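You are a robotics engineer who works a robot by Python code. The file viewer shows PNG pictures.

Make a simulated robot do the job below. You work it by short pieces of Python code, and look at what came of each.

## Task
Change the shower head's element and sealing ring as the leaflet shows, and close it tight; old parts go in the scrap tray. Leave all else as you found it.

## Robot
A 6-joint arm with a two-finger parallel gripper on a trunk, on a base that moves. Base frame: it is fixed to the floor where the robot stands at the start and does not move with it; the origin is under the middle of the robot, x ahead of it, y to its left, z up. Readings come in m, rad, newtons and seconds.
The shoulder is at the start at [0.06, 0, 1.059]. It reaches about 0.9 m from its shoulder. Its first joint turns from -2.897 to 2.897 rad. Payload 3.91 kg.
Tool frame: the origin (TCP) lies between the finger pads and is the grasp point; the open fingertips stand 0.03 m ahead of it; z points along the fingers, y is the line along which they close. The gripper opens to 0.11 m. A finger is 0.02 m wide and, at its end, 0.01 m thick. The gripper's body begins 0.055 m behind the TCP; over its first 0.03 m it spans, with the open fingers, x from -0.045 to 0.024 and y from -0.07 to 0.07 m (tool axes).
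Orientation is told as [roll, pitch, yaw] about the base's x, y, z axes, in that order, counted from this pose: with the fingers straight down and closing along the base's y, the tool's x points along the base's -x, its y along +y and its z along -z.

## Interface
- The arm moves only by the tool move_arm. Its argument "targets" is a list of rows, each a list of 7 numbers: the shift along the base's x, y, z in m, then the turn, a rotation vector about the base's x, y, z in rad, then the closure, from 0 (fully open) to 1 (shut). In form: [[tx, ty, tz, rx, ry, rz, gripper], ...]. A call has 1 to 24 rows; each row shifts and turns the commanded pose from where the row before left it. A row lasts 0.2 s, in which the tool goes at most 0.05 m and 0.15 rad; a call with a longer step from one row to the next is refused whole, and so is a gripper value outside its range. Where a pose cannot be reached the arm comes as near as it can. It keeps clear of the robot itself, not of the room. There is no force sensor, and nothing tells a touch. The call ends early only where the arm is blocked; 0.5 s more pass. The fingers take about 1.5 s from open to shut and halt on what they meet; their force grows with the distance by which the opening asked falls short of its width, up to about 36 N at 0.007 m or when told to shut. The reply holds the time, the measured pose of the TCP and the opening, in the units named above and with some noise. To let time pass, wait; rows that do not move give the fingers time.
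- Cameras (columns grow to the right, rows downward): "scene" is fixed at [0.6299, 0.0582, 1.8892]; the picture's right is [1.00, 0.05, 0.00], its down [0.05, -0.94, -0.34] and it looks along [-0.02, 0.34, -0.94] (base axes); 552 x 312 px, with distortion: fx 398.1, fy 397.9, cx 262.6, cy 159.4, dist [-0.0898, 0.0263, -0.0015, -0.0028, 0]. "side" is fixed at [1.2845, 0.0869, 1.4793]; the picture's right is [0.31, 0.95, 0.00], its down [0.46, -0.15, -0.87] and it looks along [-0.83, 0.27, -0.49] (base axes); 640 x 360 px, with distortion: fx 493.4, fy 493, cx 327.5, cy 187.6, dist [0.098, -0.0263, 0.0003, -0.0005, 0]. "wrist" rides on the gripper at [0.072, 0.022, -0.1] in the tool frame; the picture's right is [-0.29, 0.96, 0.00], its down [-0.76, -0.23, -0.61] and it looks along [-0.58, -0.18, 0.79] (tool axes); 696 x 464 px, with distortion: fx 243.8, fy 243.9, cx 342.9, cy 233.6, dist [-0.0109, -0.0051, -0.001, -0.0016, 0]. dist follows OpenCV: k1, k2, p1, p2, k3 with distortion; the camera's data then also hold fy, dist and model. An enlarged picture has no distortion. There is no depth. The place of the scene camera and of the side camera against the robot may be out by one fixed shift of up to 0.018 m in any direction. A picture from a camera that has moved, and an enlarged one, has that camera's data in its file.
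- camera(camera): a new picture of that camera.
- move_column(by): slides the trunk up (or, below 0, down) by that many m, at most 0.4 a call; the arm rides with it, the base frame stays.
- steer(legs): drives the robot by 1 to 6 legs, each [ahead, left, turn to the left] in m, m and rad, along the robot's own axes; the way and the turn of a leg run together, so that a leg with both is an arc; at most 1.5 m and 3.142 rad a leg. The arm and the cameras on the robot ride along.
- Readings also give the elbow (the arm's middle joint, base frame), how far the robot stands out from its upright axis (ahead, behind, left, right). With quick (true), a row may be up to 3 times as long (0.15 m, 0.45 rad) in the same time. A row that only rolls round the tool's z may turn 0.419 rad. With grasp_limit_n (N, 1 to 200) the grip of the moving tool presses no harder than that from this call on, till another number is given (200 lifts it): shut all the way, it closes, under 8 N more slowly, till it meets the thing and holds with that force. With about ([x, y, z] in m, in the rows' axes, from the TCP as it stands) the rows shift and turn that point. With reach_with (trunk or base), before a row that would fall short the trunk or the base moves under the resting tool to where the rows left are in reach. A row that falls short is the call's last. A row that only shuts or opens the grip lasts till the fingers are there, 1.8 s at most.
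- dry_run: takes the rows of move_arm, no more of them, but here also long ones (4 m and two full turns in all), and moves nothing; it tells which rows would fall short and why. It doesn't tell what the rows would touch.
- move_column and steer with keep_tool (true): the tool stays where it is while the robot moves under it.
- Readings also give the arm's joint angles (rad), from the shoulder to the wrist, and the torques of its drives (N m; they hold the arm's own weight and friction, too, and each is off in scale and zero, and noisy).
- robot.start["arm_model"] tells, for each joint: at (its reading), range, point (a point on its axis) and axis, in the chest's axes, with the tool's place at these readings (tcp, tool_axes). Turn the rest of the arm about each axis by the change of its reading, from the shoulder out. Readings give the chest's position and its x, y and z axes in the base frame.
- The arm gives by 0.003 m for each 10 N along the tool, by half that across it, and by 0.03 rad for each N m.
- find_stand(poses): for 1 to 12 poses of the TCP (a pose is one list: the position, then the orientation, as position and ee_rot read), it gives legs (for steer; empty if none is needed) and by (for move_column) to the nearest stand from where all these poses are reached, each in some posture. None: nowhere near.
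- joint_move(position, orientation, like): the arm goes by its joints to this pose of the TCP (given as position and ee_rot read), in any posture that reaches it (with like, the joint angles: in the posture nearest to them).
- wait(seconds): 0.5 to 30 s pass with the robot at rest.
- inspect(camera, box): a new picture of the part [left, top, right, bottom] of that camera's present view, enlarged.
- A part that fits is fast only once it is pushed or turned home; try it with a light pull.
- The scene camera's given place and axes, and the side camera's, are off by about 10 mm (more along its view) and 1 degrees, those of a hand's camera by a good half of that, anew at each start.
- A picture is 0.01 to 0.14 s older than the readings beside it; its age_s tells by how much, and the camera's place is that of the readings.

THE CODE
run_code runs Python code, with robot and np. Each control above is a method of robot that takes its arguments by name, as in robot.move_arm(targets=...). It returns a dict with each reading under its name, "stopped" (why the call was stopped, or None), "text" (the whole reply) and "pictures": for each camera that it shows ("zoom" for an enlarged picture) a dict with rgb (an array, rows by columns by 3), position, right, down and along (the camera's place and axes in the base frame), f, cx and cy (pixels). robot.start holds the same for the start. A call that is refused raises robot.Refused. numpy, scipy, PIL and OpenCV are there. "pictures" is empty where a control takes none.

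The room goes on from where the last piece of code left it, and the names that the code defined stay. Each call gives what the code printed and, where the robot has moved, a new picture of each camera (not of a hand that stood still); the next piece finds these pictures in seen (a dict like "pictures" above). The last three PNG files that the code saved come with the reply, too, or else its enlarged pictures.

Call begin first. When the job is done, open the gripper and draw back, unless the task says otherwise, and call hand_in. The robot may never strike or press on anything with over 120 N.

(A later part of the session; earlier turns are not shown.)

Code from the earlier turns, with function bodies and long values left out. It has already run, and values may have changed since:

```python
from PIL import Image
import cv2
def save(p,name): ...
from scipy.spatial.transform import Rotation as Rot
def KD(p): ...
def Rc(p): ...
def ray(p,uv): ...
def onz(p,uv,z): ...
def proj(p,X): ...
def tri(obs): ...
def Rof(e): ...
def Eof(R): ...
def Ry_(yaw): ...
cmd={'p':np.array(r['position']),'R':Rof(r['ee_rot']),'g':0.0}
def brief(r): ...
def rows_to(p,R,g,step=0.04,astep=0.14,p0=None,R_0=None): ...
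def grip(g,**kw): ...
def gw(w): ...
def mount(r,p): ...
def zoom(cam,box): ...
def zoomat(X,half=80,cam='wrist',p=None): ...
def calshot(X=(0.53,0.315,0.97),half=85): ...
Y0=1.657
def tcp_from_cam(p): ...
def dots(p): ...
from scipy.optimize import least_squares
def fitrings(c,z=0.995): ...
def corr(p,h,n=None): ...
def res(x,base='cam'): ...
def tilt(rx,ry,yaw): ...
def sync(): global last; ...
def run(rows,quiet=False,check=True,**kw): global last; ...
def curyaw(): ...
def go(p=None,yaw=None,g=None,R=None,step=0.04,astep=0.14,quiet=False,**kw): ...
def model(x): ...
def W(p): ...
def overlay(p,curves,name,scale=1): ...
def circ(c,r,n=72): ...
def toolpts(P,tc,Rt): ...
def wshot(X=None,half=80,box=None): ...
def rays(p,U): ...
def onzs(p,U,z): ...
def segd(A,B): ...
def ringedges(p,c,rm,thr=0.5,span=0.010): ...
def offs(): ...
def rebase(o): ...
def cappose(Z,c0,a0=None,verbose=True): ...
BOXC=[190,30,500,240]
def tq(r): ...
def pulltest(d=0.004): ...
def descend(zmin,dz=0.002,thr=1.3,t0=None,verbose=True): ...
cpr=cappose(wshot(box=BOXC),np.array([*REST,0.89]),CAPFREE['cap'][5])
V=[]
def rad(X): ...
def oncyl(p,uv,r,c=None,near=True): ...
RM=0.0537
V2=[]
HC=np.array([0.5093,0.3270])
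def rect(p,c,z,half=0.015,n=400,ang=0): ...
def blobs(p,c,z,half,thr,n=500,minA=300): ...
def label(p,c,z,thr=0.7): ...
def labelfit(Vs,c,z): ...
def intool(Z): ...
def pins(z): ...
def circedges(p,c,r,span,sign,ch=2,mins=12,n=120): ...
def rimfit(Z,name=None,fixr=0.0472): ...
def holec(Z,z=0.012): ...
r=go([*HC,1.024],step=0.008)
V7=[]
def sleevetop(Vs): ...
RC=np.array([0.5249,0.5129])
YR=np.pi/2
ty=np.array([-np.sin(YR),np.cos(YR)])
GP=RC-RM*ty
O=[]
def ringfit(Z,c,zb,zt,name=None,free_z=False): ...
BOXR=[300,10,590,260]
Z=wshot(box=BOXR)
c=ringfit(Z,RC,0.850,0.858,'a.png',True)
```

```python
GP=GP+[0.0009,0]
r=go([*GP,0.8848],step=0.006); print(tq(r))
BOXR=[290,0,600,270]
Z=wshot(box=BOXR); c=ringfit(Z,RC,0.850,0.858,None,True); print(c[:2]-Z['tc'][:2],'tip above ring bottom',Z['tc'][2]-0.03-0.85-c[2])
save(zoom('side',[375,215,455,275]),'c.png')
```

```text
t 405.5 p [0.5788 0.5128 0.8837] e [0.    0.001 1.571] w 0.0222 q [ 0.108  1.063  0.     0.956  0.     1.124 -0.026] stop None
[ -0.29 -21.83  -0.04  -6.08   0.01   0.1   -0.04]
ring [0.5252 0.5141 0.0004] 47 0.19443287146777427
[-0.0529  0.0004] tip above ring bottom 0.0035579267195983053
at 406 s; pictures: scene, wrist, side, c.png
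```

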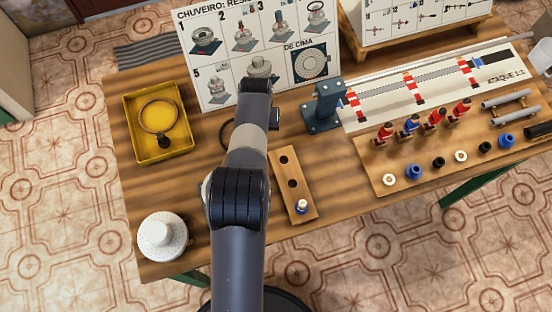

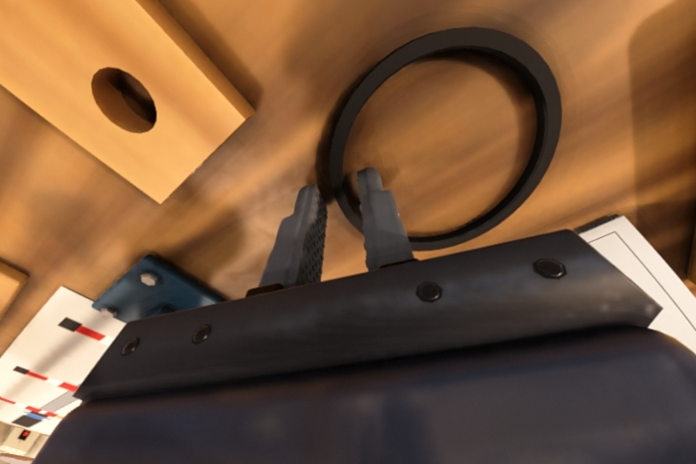

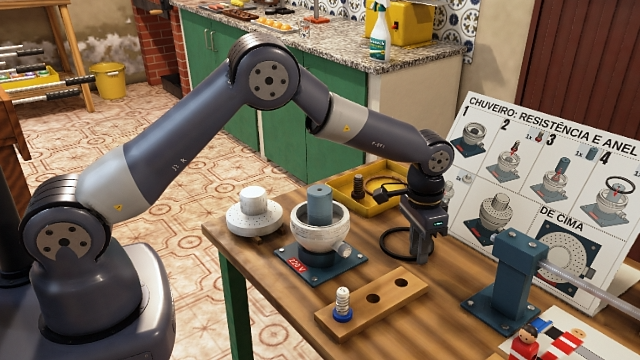

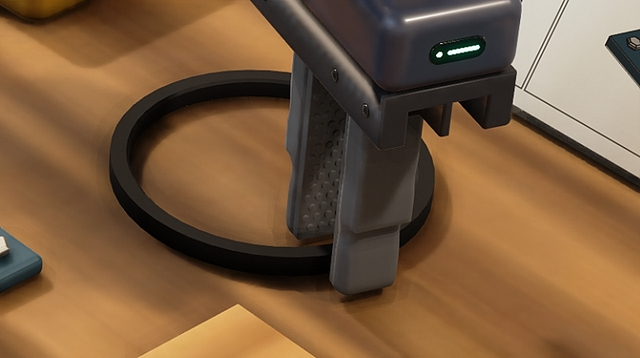

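```python
r=grip(1.0,grasp_limit_n=20); print(tq(r))
go(cmd['p']+[0,0,0.012],step=0.003,quiet=True)
r=go(cmd['p']+[0,0,0.06],step=0.012)
Z=wshot(box=BOXR); T=intool(Z); c=ringfit(T,[0,0.0534],-0.0336,-0.0256,'a.png',True); c2=ringfit(T,[0,0.0534],-0.0336,-0.0256,None,False)
save(zoom('side',[365,170,465,260]),'c.png')
```

```text
t 406.7 p [0.5776 0.5126 0.884 ] e [-0.003  0.006  1.57 ] w 0.0064 q [ 0.108  1.063  0.     0.955 -0.002  1.127 -0.024] stop None
[ -0.23 -21.67  -0.05  -6.11   0.01   0.06  -0.04]
t 409.3 p [0.5788 0.5122 0.9555] e [-0.003  0.006  1.57 ] w 0.0064 q [ 0.108  0.962  0.     0.911 -0.002  1.271 -0.024] stop None
ring [ 0.0004  0.0529 -0.0004] 44 0.1471538539263642
ring [0.0004 0.0527 0.    ] 44 0.27371663812866126
at 409 s; pictures: scene, wrist, side, a.png, c.png
```

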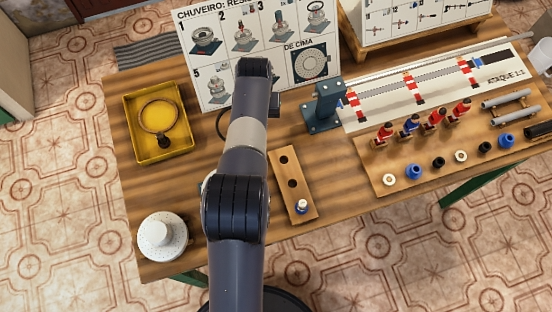

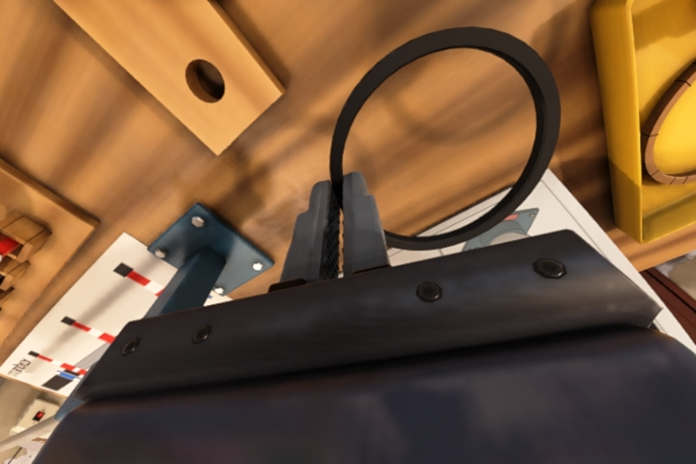

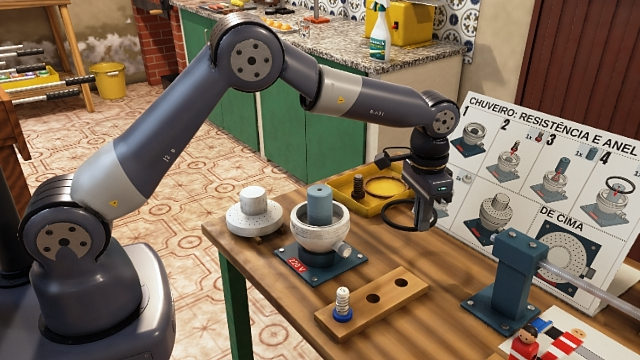

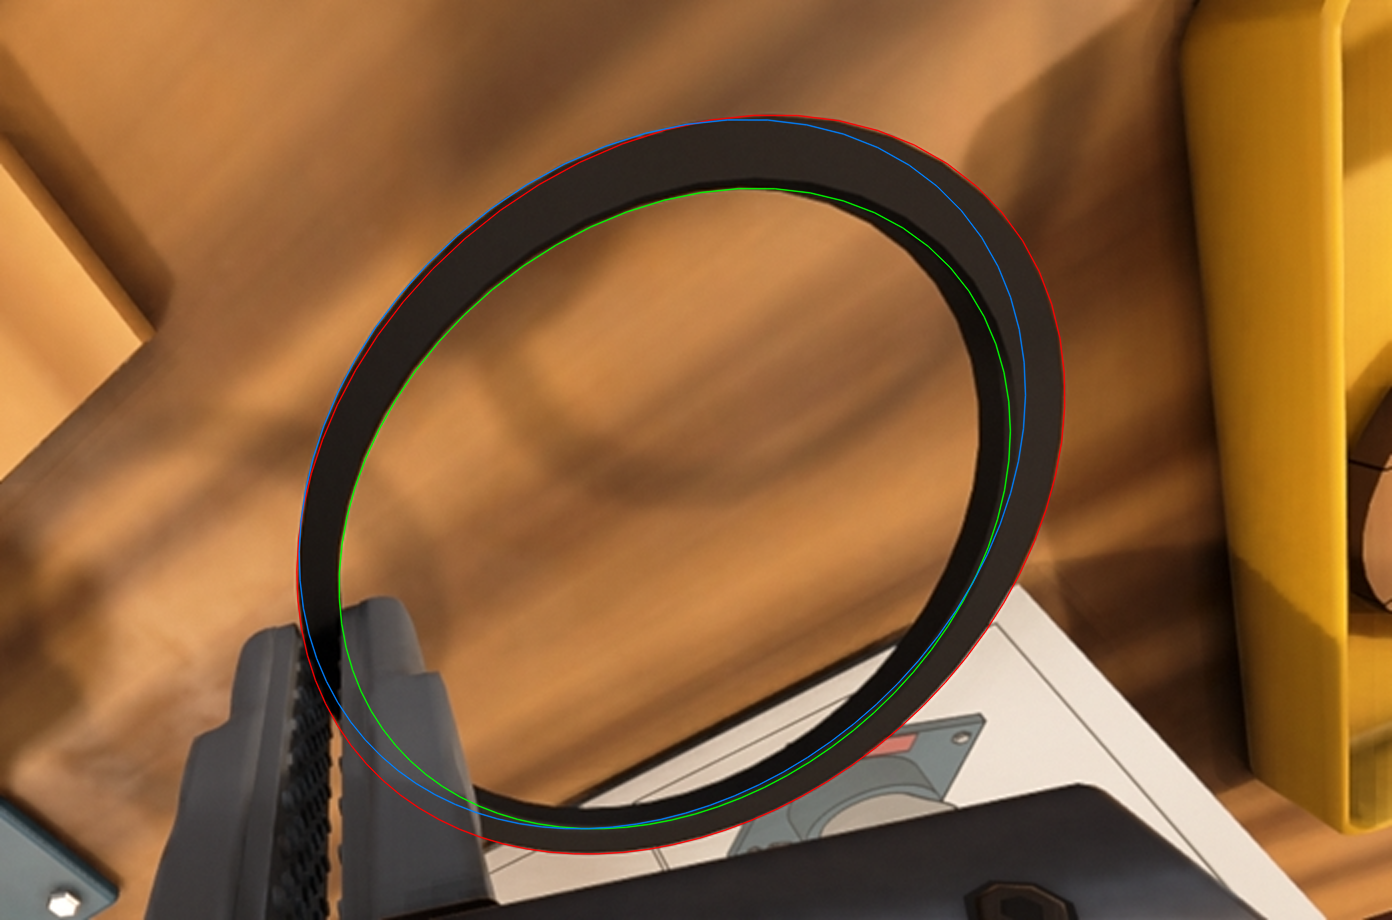

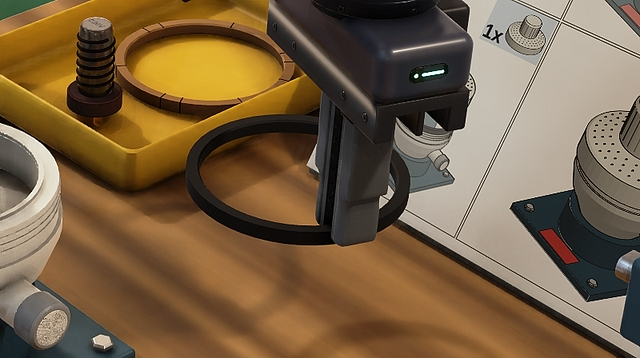

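```python
RO=np.array([0.0004,0.0529]); PP=HC-RO
go([*GP,1.085],step=0.025,quiet=True)
go([0.55,0.33,1.085],step=0.025,quiet=True)
O=[]
go([*PP,1.08],yaw=0.0,step=0.02,astep=0.12,quiet=True);O.append(offs())
go([*PP,1.06],quiet=True);O.append(offs())
go([*PP,1.035],step=0.01,quiet=True);O.append(offs())
go([*PP,1.015],step=0.01,quiet=True);O.append(offs()); print(np.array(O)*1000); rebase(np.mean(O,0))
go([*PP,1.000],yaw=0.0,step=0.005)
Z=wshot(box=BOXR); print(rimfit(Z,'a.png')[:2]-RO); save(zoom('side',[280,175,365,260]),'c.png')
```

```text
[[ 0.4123  0.1051 -0.8573 -0.7438 -1.0095  5.482 ]
 [-0.4896 -1.5616  0.0151 -0.4162  0.9294  2.995 ]
 [ 0.2603 -0.24    0.1932  0.7146 -0.618   2.6638]
 [-0.125  -1.667   1.2646 -0.1282 -0.4434  2.2829]]
t 420.1 p [0.5095 0.2735 1.0012] e [ 0.     0.001 -0.002] w 0.0063 q [-0.066  0.339  0.     1.805  0.     0.998  1.723] stop None
rim rel tcp mm [  0.347   52.7691 -43.4467] world [0.509  0.3271 0.9572] inl 39 49
[-0.0001 -0.0001]
at 420 s; pictures: scene, wrist, side, a.png, c.png
```

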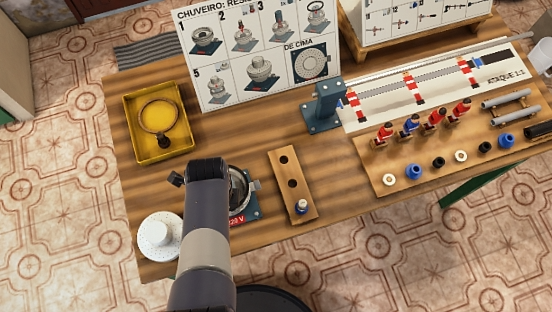

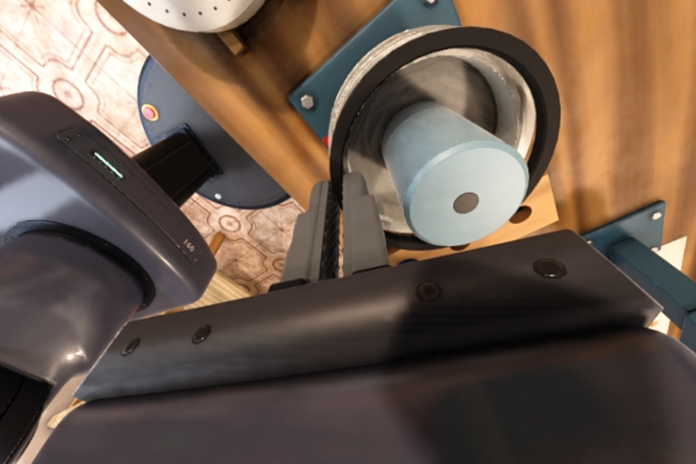

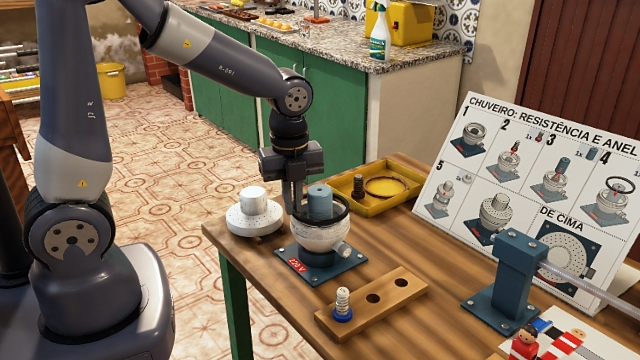

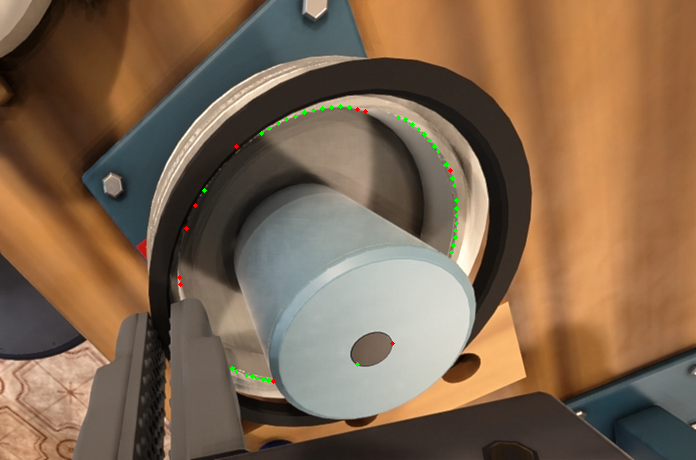

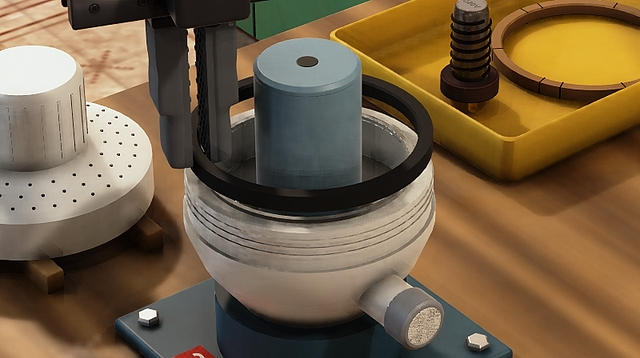

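```python
go([*PP,0.9945],step=0.003,quiet=True)
print(descend(0.9865,0.001,1.3))
Z=wshot(box=BOXR); print(rimfit(Z,'a.png')[:2]-RO); save(zoom('side',[280,175,365,260]),'c.png')
```

```text
z 0.9935 dev [ 1.  -0.6  0.3] [ -0.03 -10.4    0.02  -5.6    0.08  -0.05  -0.07]
z 0.9925 dev [ 0.8 -0.7  1.1] [ -0.3  -10.67   0.    -5.42   0.02   0.04  -0.04]
z 0.9915 dev [-0.7 -1.  -0.5] [  0.2  -11.22  -0.06  -5.36   0.05  -0.07  -0.09]
z 0.9905 dev [-1.1 -0.6  0. ] [  0.36 -11.08  -0.03  -5.12   0.04  -0.03  -0.09]
z 0.9895 dev [-0.1 -1.4 -0.4] [ -0.64 -10.19  -0.03  -5.73   0.14  -0.09  -0.05]
z 0.9885 dev [-0.3 -1.3  0.4] [ 0.52 -9.62  0.01 -3.94 -0.21  0.22 -0.08]
z 0.9875 dev [-0.2 -1.4  1.4] [ 0.38 -7.85 -0.05 -3.42 -0.09  0.02 -0.11]
True
rim rel tcp mm [  1.0049  52.7565 -33.4597] world [0.5094 0.3266 0.9559] inl 40 46
[ 0.0006 -0.0001]
at 425 s; pictures: scene, wrist, side, a.png, c.png
```

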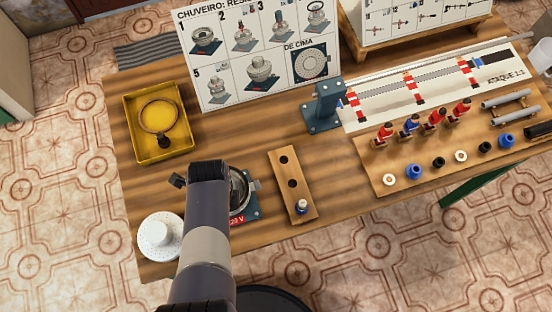

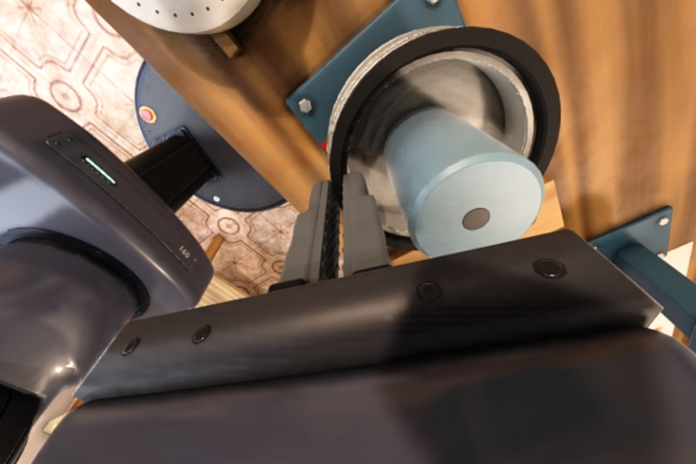

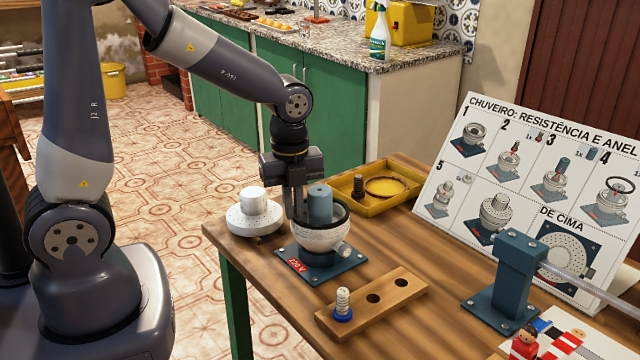

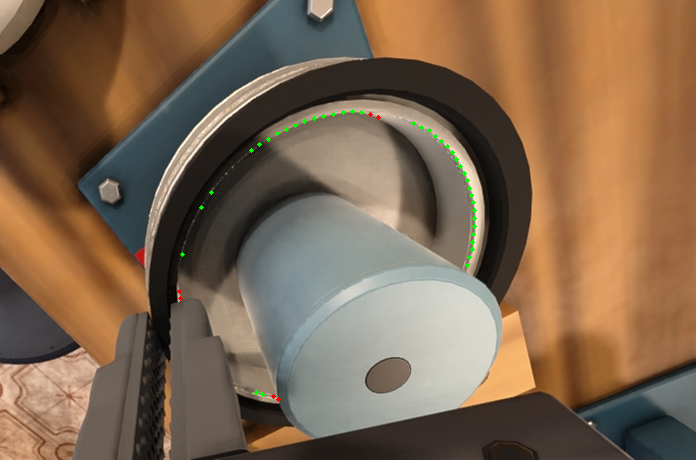

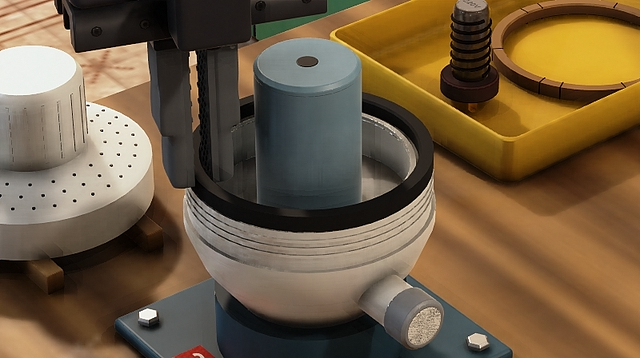

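```python
go(cmd['p']+[0,0,0.0013],quiet=True)
run([[0,0,0,0,0,0,gw(w_)] for w_ in(0.004,0.008,0.012,0.016,0.02)],grasp_limit_n=200)
go([*PP,1.07],step=0.01,quiet=True)
save(zoom('side',[280,175,365,260]),'c.png')
grip(gw(0.095),quiet=True)
V8=[];O=[]
for dy in(-1.2,0,1.3,2.6):
    go([*HC,1.09],yaw=Y0+dy,quiet=True); V8.append(wshot([*HC,0.965],85)); O.append(offs())
print(np.array(O)*1000); rebase(np.mean(O,0))
Image.fromarray(np.vstack([np.hstack([V8[0]['rgb'],V8[1]['rgb']]),np.hstack([V8[2]['rgb'],V8[3]['rgb']])]).astype(np.uint8)).save('a.png')
go([*HC,1.10],yaw=Y0+0.6,quiet=True)
Rv=tilt(0.6,0,Y0); go(np.array([*HC,0.96])-Rv[:,2]*0.125+[0,0,0.012],R=Rv)
VT2=wshot([*HC,0.96],75); overlay(VT2,[circ([*HC,0.9632],0.057),circ([*HC,0.9552],0.057)[36:]],'b.png',2)
```

```text
t 426.5 p [0.509  0.2729 0.9888] e [0.001 0.002 0.001] w 0.0196 q [-0.068  0.358  0.     1.819  0.002  0.962  1.719] stop None
[[-0.6336  0.3522 -0.0587  4.7688 -0.7039 -5.7648]
 [-0.2487 -0.5967 -0.3094  1.7744  0.1533 -6.052 ]
 [-0.5099 -0.4282 -0.4325 -4.1804 -0.1103 -7.7098]
 [ 0.4029 -0.4992  0.4729  0.9919  0.819  -3.2243]]
t 444.1 p [0.5086 0.2573 1.0747] e [-0.057 -0.596  1.673] w 0.0946 q [-0.157 -0.084  0.     2.108 -0.26   0.546  0.34 ] stop None
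at 444 s; pictures: scene, wrist, side, c.png, a.png, b.png
```

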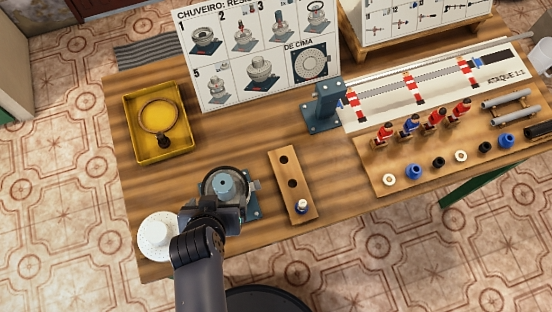

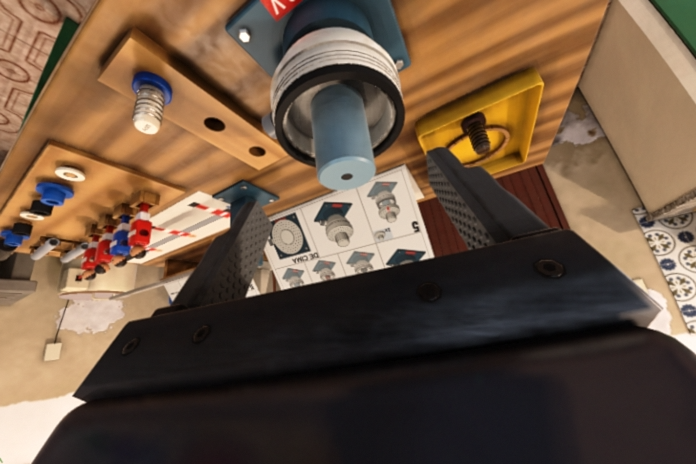

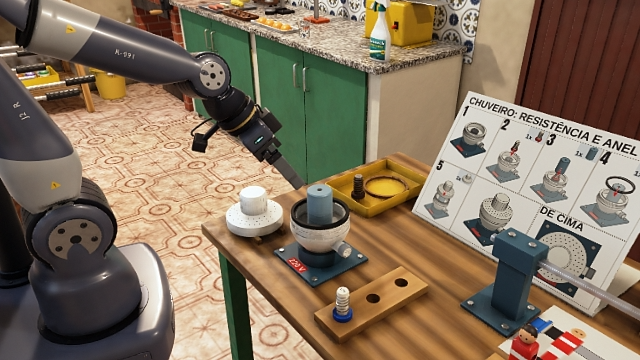

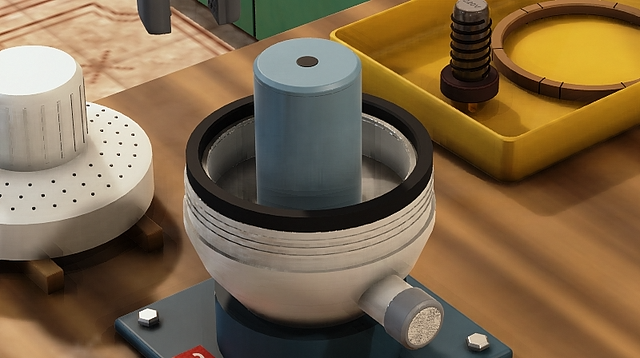

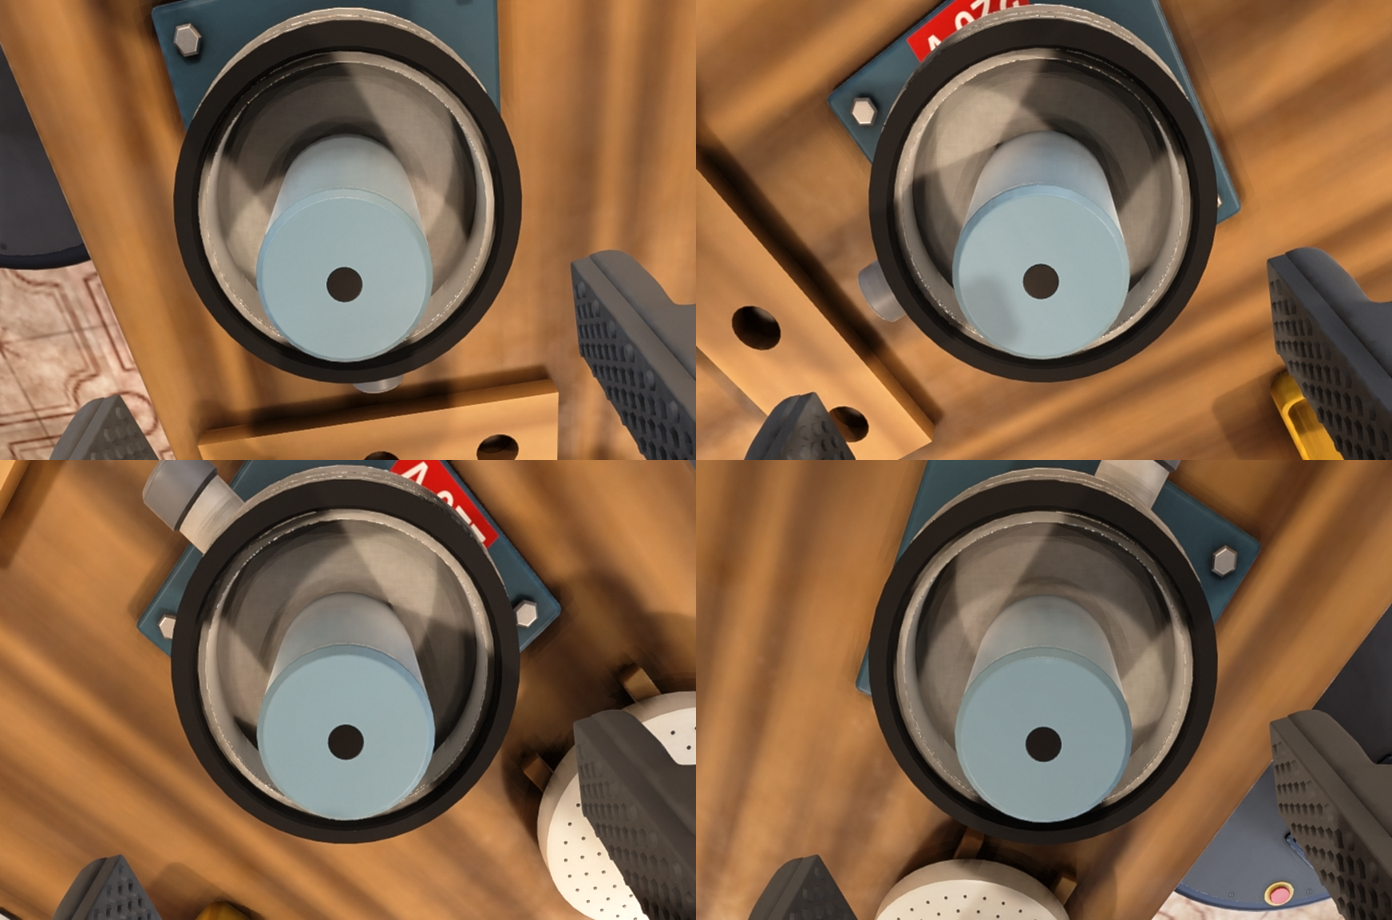

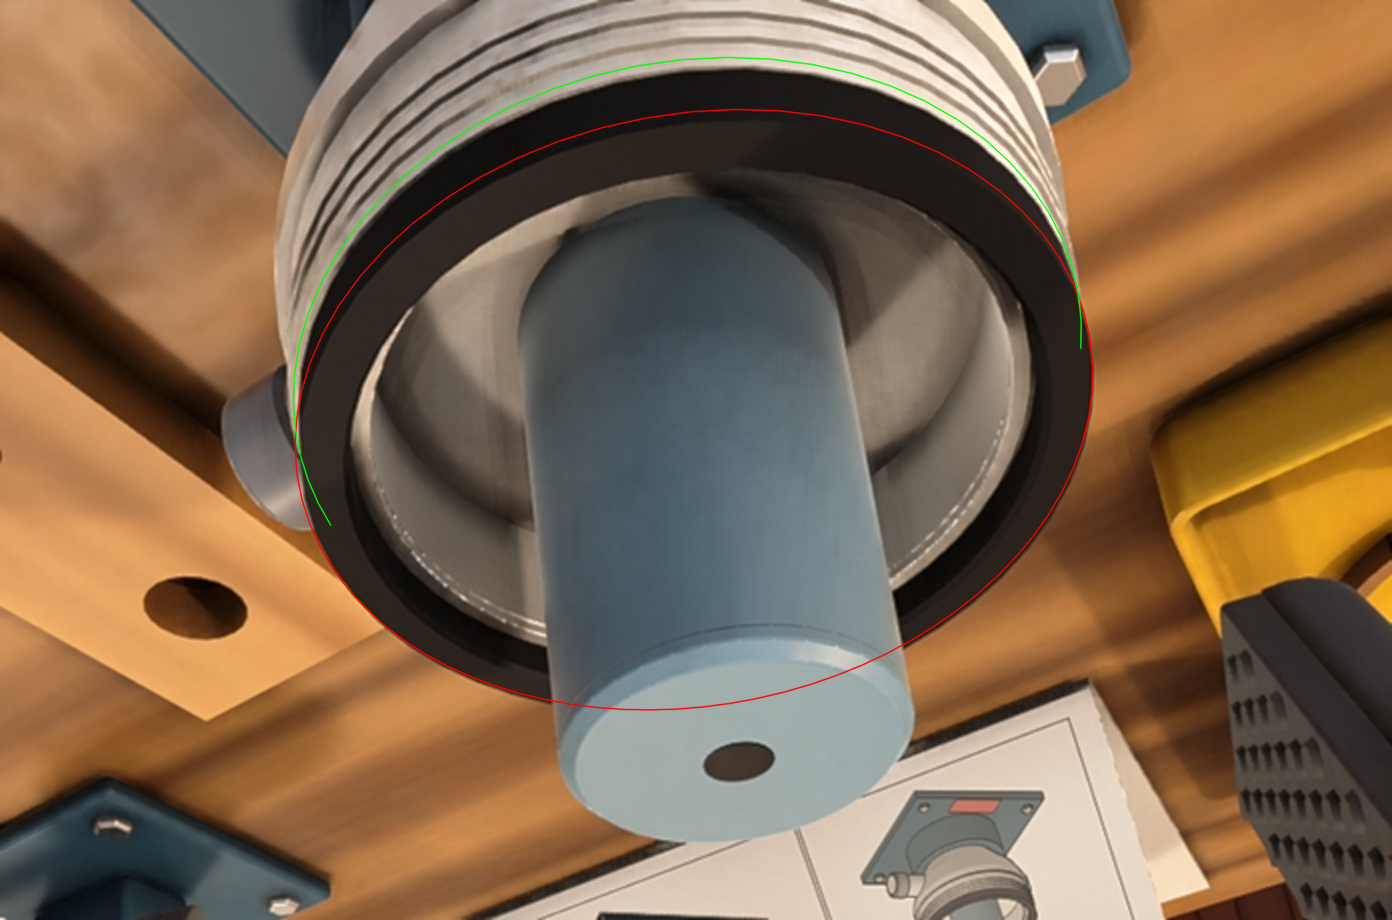

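```python
go([*HC,1.10],R=Ry_(Y0),quiet=True)
YC=Y0+2.45; CR=cpr[:2].copy(); O=[]
go([0.42,0.27,1.10],yaw=Y0+1.3,quiet=True)
go([*CR,1.06],yaw=YC,quiet=True);O.append(offs())
go([*CR,1.0],step=0.025,quiet=True);O.append(offs()); print(np.array(O)*1000)
Z=wshot(box=BOXC); cp=cappose(Z,cpr[:3],cpr[5]); print((cp[:3]-Z['tc'])*1000)
go([*CR,0.932],step=0.012)
Z=wshot(box=BOXC); cp=cappose(Z,cpr[:3],cpr[5]); print((cp[:3]-Z['tc'])*1000); save(Z,'a.png')
```

```text
[[ 0.1097 -0.5871  1.156   1.1333  3.2032  2.6436]
 [-0.6447 -0.7265 -0.3213  0.254   3.4472  4.7455]]
cap [ 0.3496  0.223   0.8891  0.0001  0.0006 12.6364] n 58 / 58 rms 0.04
[  -0.2276    0.3572 -110.5736]
t 452.8 p [0.3501 0.2223 0.9334] e [-0.002  0.003 -2.181] w 0.0946 q [-0.529  0.499  0.     1.836 -0.003  0.803 -1.915] stop None
cap [ 0.349   0.223   0.8904  0.0008  0.0003 12.6357] n 33 / 33 rms 0.15
[ -1.5059   0.7312 -42.9411]
at 453 s; pictures: scene, wrist, side, a.png
```

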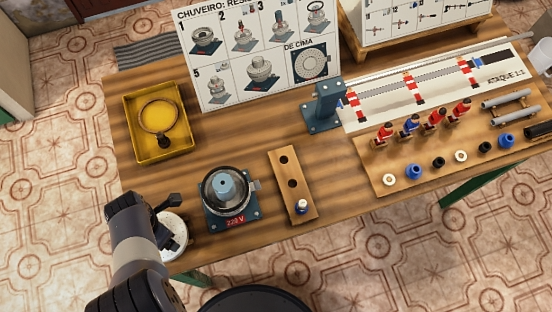

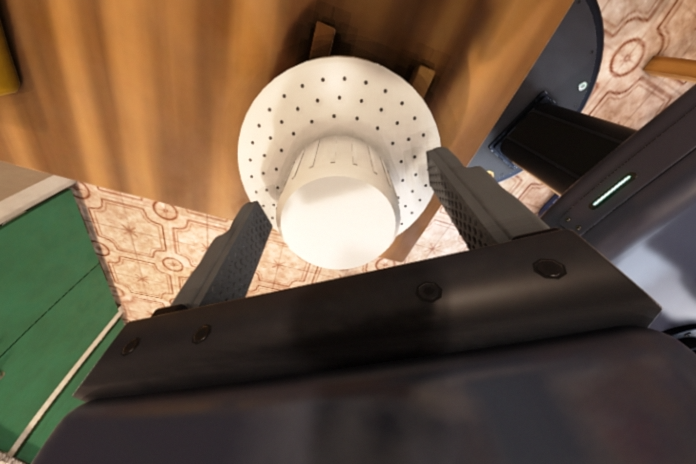

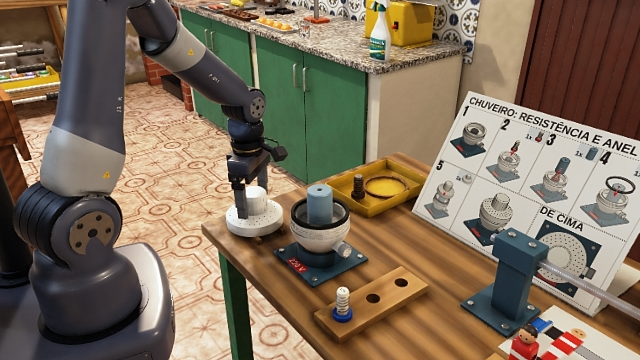

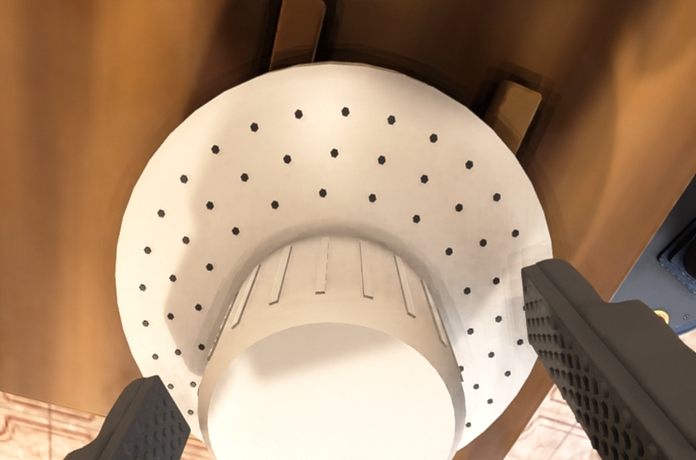

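```python
go(cmd['p']+[-0.0012,0.0006,-0.001],quiet=True)
Z=wshot(box=BOXC); cp=cappose(Z,cpr[:3],cpr[5]); print((cp[:3]-Z['tc'])*1000)
r=grip(1.0); print(tq(r))
go(cmd['p']+[0,0,0.015],step=0.004,quiet=True)
go([*CR,1.12],step=0.025,quiet=True)
Z=wshot(box=BOXC); T=intool(Z); inh=cappose(T,np.array([0,0,-0.042]),cpr[5]-YC)
print('old in-hand',cappose(intool(V[0]),np.array([0,0,-0.042]),0,False) if False else '')
```

```text
cap [ 0.3497  0.2234  0.8898  0.0013  0.0009 12.6351] n 36 / 36 rms 0.33
[  0.1353   0.0288 -42.4369]
t 454.8 p [0.3493 0.2229 0.9321] e [ 0.002  0.005 -2.181] w 0.0574 q [-0.532  0.504  0.     1.831 -0.007  0.805 -1.911] stop None
[ -0.5  -11.83  -0.02  -4.17  -0.14   0.     0.04]
cap [ 0.0001 -0.0003 -0.0423 -0.0015 -0.0052  8.5331] n 40 / 40 rms 0.28
old in-hand
at 458 s; pictures: scene, wrist, side, 1083_zoom.png, 1090_zoom.png
```

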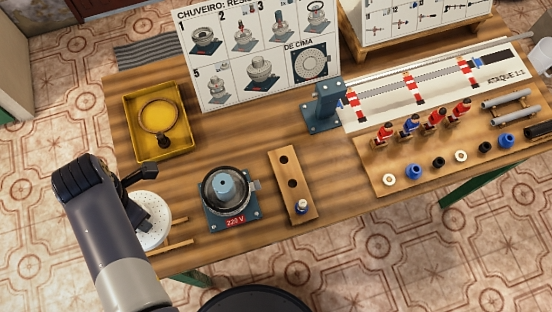

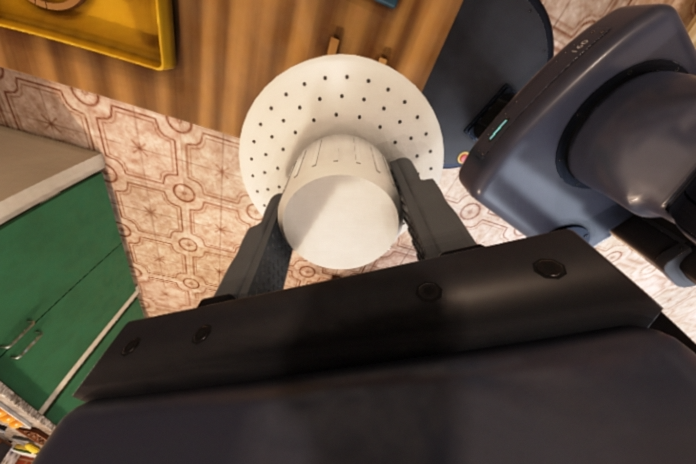

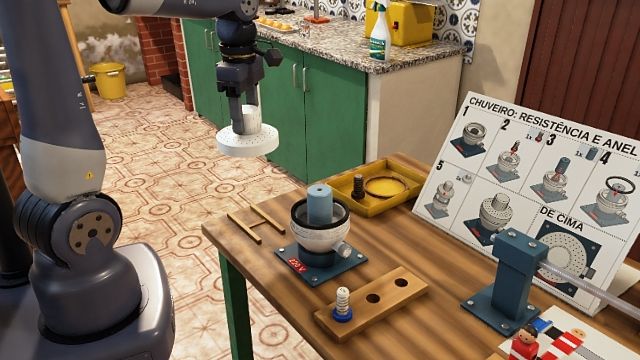

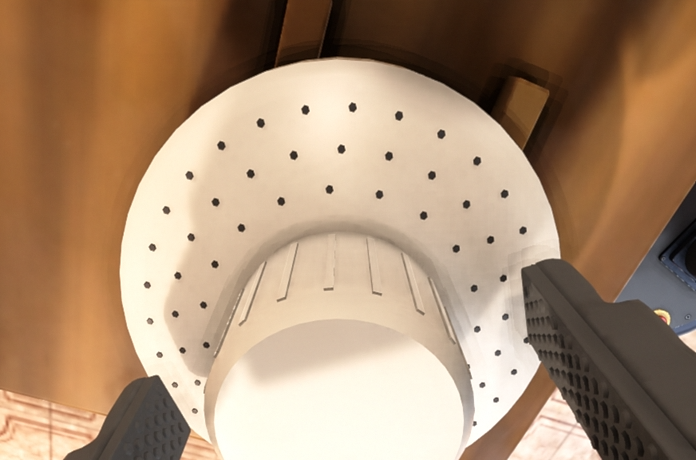

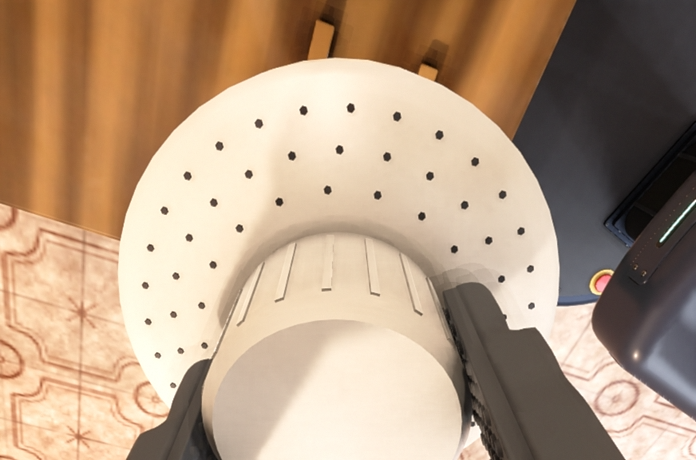

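```python
YC2=Y0+2.72
def tcp_for_cap(yaw):
    o=Rot.from_rotvec([0,0,yaw]).as_matrix()[:2,:2]@inh[:2]; return HC-o
TP=tcp_for_cap(YC2); O=[]
go([*TP,1.12],yaw=YC2,step=0.025,quiet=True);O.append(offs())
for z in(1.10,1.085,1.07,1.055):
    go([*TP,z],step=0.008,quiet=True);O.append(offs())
print(np.array(O)*1000); rebase(np.mean(O,0))
r=go([*TP,1.042],yaw=YC2,step=0.005); print(tq(r))
cp=cappose(wshot(box=BOXC),np.array([*HC,1.0]),inh[5]+YC2)
save(zoom('side',[270,150,380,280]),'c.png')
```

```text
[[ 1.2521 -1.3675  1.549  -2.657   3.6341  4.9781]
 [ 1.3361 -0.7671  2.2018 -2.1317  4.1377  4.872 ]
 [ 0.0892 -1.4006  1.3607 -1.9216  3.3633  5.6071]
 [ 0.6831 -1.1341  0.8382 -1.6579  5.2274  5.0877]
 [ 0.6927 -1.0896  0.6224 -2.4116  3.4087  5.0688]]
t 464.2 p [0.5087 0.327  1.0423] e [-0.003 -0.007 -1.903] w 0.0574 q [-0.045  0.4    0.     1.569  0.007  1.176 -2.684] stop None
[  0.3  -11.7    0.01  -6.62   0.03  -0.05  -0.08]
cap [ 0.5088  0.3271  1.     -0.0096  0.0078 12.9129] n 40 / 41 rms 0.25
at 464 s; pictures: scene, wrist, side, c.png
```

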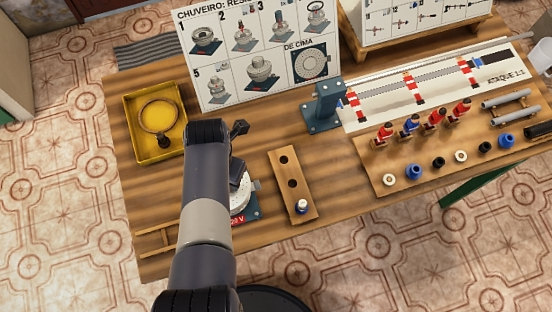

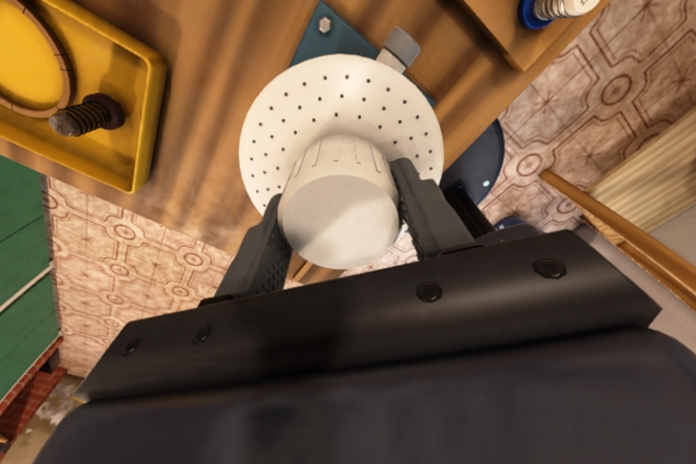

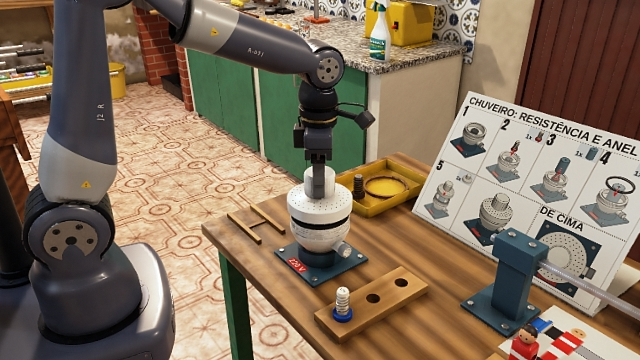

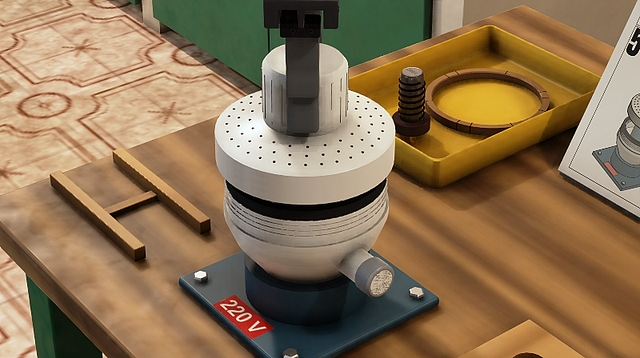

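```python
dR=Rot.from_rotvec([0.008,-0.0065,0]).as_matrix()
go(cmd['p']+[0.0003,-0.0002,-0.004],R=dR@cmd['R'],quiet=True)
cp=cappose(wshot(box=BOXC),np.array([*HC,0.996]),inh[5]+YC2)
go(cmd['p']+[0,0,-0.003],quiet=True)
cp=cappose(wshot(box=BOXC),np.array([*HC,0.993]),inh[5]+YC2)
print(descend(1.017,0.0015,1.5))
cp=cappose(wshot(box=BOXC),np.array([*HC,0.98]),inh[5]+YC2)
save(zoom('side',[270,160,380,280]),'c.png')
```

```text
cap [ 0.5088  0.3275  0.9961 -0.0019  0.0002 12.9126] n 39 / 39 rms 0.24
cap [ 0.5101  0.3282  0.9934 -0.0039  0.0002 12.9138] n 40 / 43 rms 0.25
z 1.0335 dev [ 0.4 -0.2 -0.5] [ -0.11 -12.18  -0.07  -6.22  -0.03   0.    -0.05]
z 1.0320 dev [-0.3  0.5 -0.3] [ -0.34 -12.44  -0.04  -6.04  -0.01  -0.05  -0.05]
z 1.0305 dev [-0.9  0.   0.6] [  0.2  -12.75   0.03  -6.13   0.05  -0.05  -0.09]
z 1.0290 dev [-0.6  0.1 -0.8] [ -0.3  -12.57  -0.02  -6.02   0.    -0.02  -0.06]
z 1.0275 dev [-0.8 -0.4  1. ] [  0.07 -12.5   -0.05  -6.05   0.02  -0.02  -0.08]
z 1.0260 dev [-0.8 -0.7  0.4] [ -0.38 -13.16  -0.04  -6.37  -0.05   0.09  -0.03]
z 1.0245 dev [-0.3  0.8  0.5] [ -0.51 -13.    -0.04  -5.96  -0.05   0.06  -0.02]
z 1.0230 dev [-0.   0.3 -0.4] [  0.68 -12.48   0.02  -7.04  -0.13  -0.23  -0.09]
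z 1.0215 dev [-1.3 -0.8  0.5] [  0.17 -12.6    0.01  -6.21  -0.36  -0.49   0.03]
z 1.0200 dev [-1.3 -0.8  2. ] [  0.59 -10.55  -0.02  -5.9   -0.3   -0.48  -0.04]
True
cap [ 0.5085  0.3263  0.98   -0.0007  0.0008 12.9114] n 41 / 42 rms 0.36
at 471 s; pictures: scene, wrist, side, c.png
```

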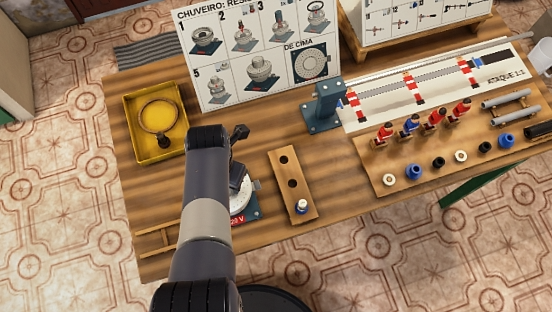

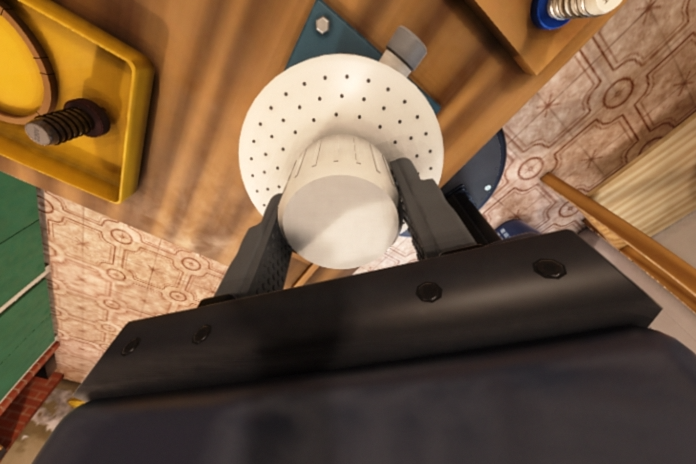

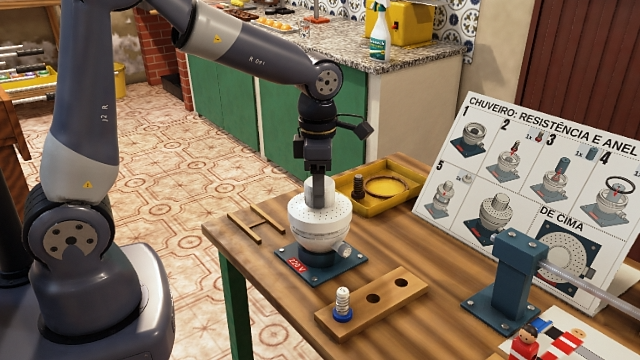

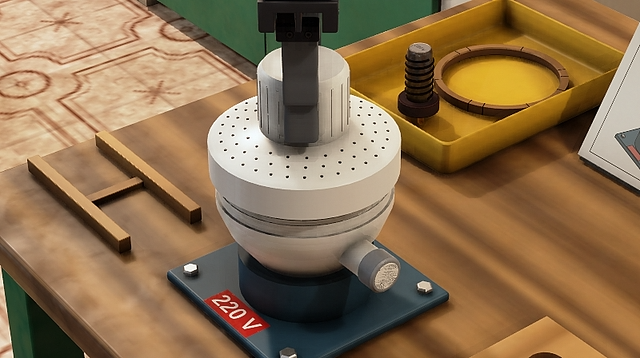

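```python
def screw(da,astep=0.12,lead=0.004):
    Rz=Rot.from_rotvec([0,0,da]).as_matrix(); p=cmd['p'].copy(); p[2]+=da*lead/2/np.pi
    return go(p,R=Rz@cmd['R'],astep=astep,quiet=True)
def status(r,da):
    global cp
    cp=cappose(wshot(box=BOXC),cp[:3],cp[5]+da,False)
    lag=Rot.from_matrix(Rof(r['ee_rot'])@cmd['R'].T).as_rotvec()[2]
    print('cap',np.round(cp,4),'dz %.1f lag %.3f'%((r['position'][2]-cmd['p'][2])*1000,lag),tq(r)[[1,3,6]],r['gripper_width'],'q7',r['joint angles'][6])
for i in range(4):
    r=screw(-0.4); status(r,-0.4)
pulltest(0.004)
```

```text
cap [ 0.5085  0.3265  0.9787  0.0018  0.0015 12.5144] dz 2.0 lag 0.005 [-11.22  -5.77   0.02] 0.0574 q7 -2.278
cap [ 0.5086  0.327   0.98    0.0001  0.002  12.11  ] dz 2.0 lag 0.002 [-10.5   -5.17   0.02] 0.0574 q7 -1.876
cap [ 0.5092  0.3266  0.9784 -0.0001 -0.0005 11.715 ] dz 1.3 lag 0.007 [-10.2   -5.46  -0.05] 0.0574 q7 -1.478
cap [ 0.5089  0.3274  0.9786  0.0008 -0.0003 11.3148] dz 1.3 lag 0.005 [-10.11  -4.77  -0.07] 0.0574 q7 -1.08
pull [-1.1773  0.4086 -1.9334] [  0.69 -14.58  -0.08  -6.76  -0.18   0.5   -0.05]
back [-1.1773  0.4085  2.0599] [  0.56 -10.58   0.03  -5.74  -0.38  -0.33   0.03]
at 476 s; pictures: scene, wrist, side, 1152_zoom.png, 1156_zoom.png, 1160_zoom.png
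```

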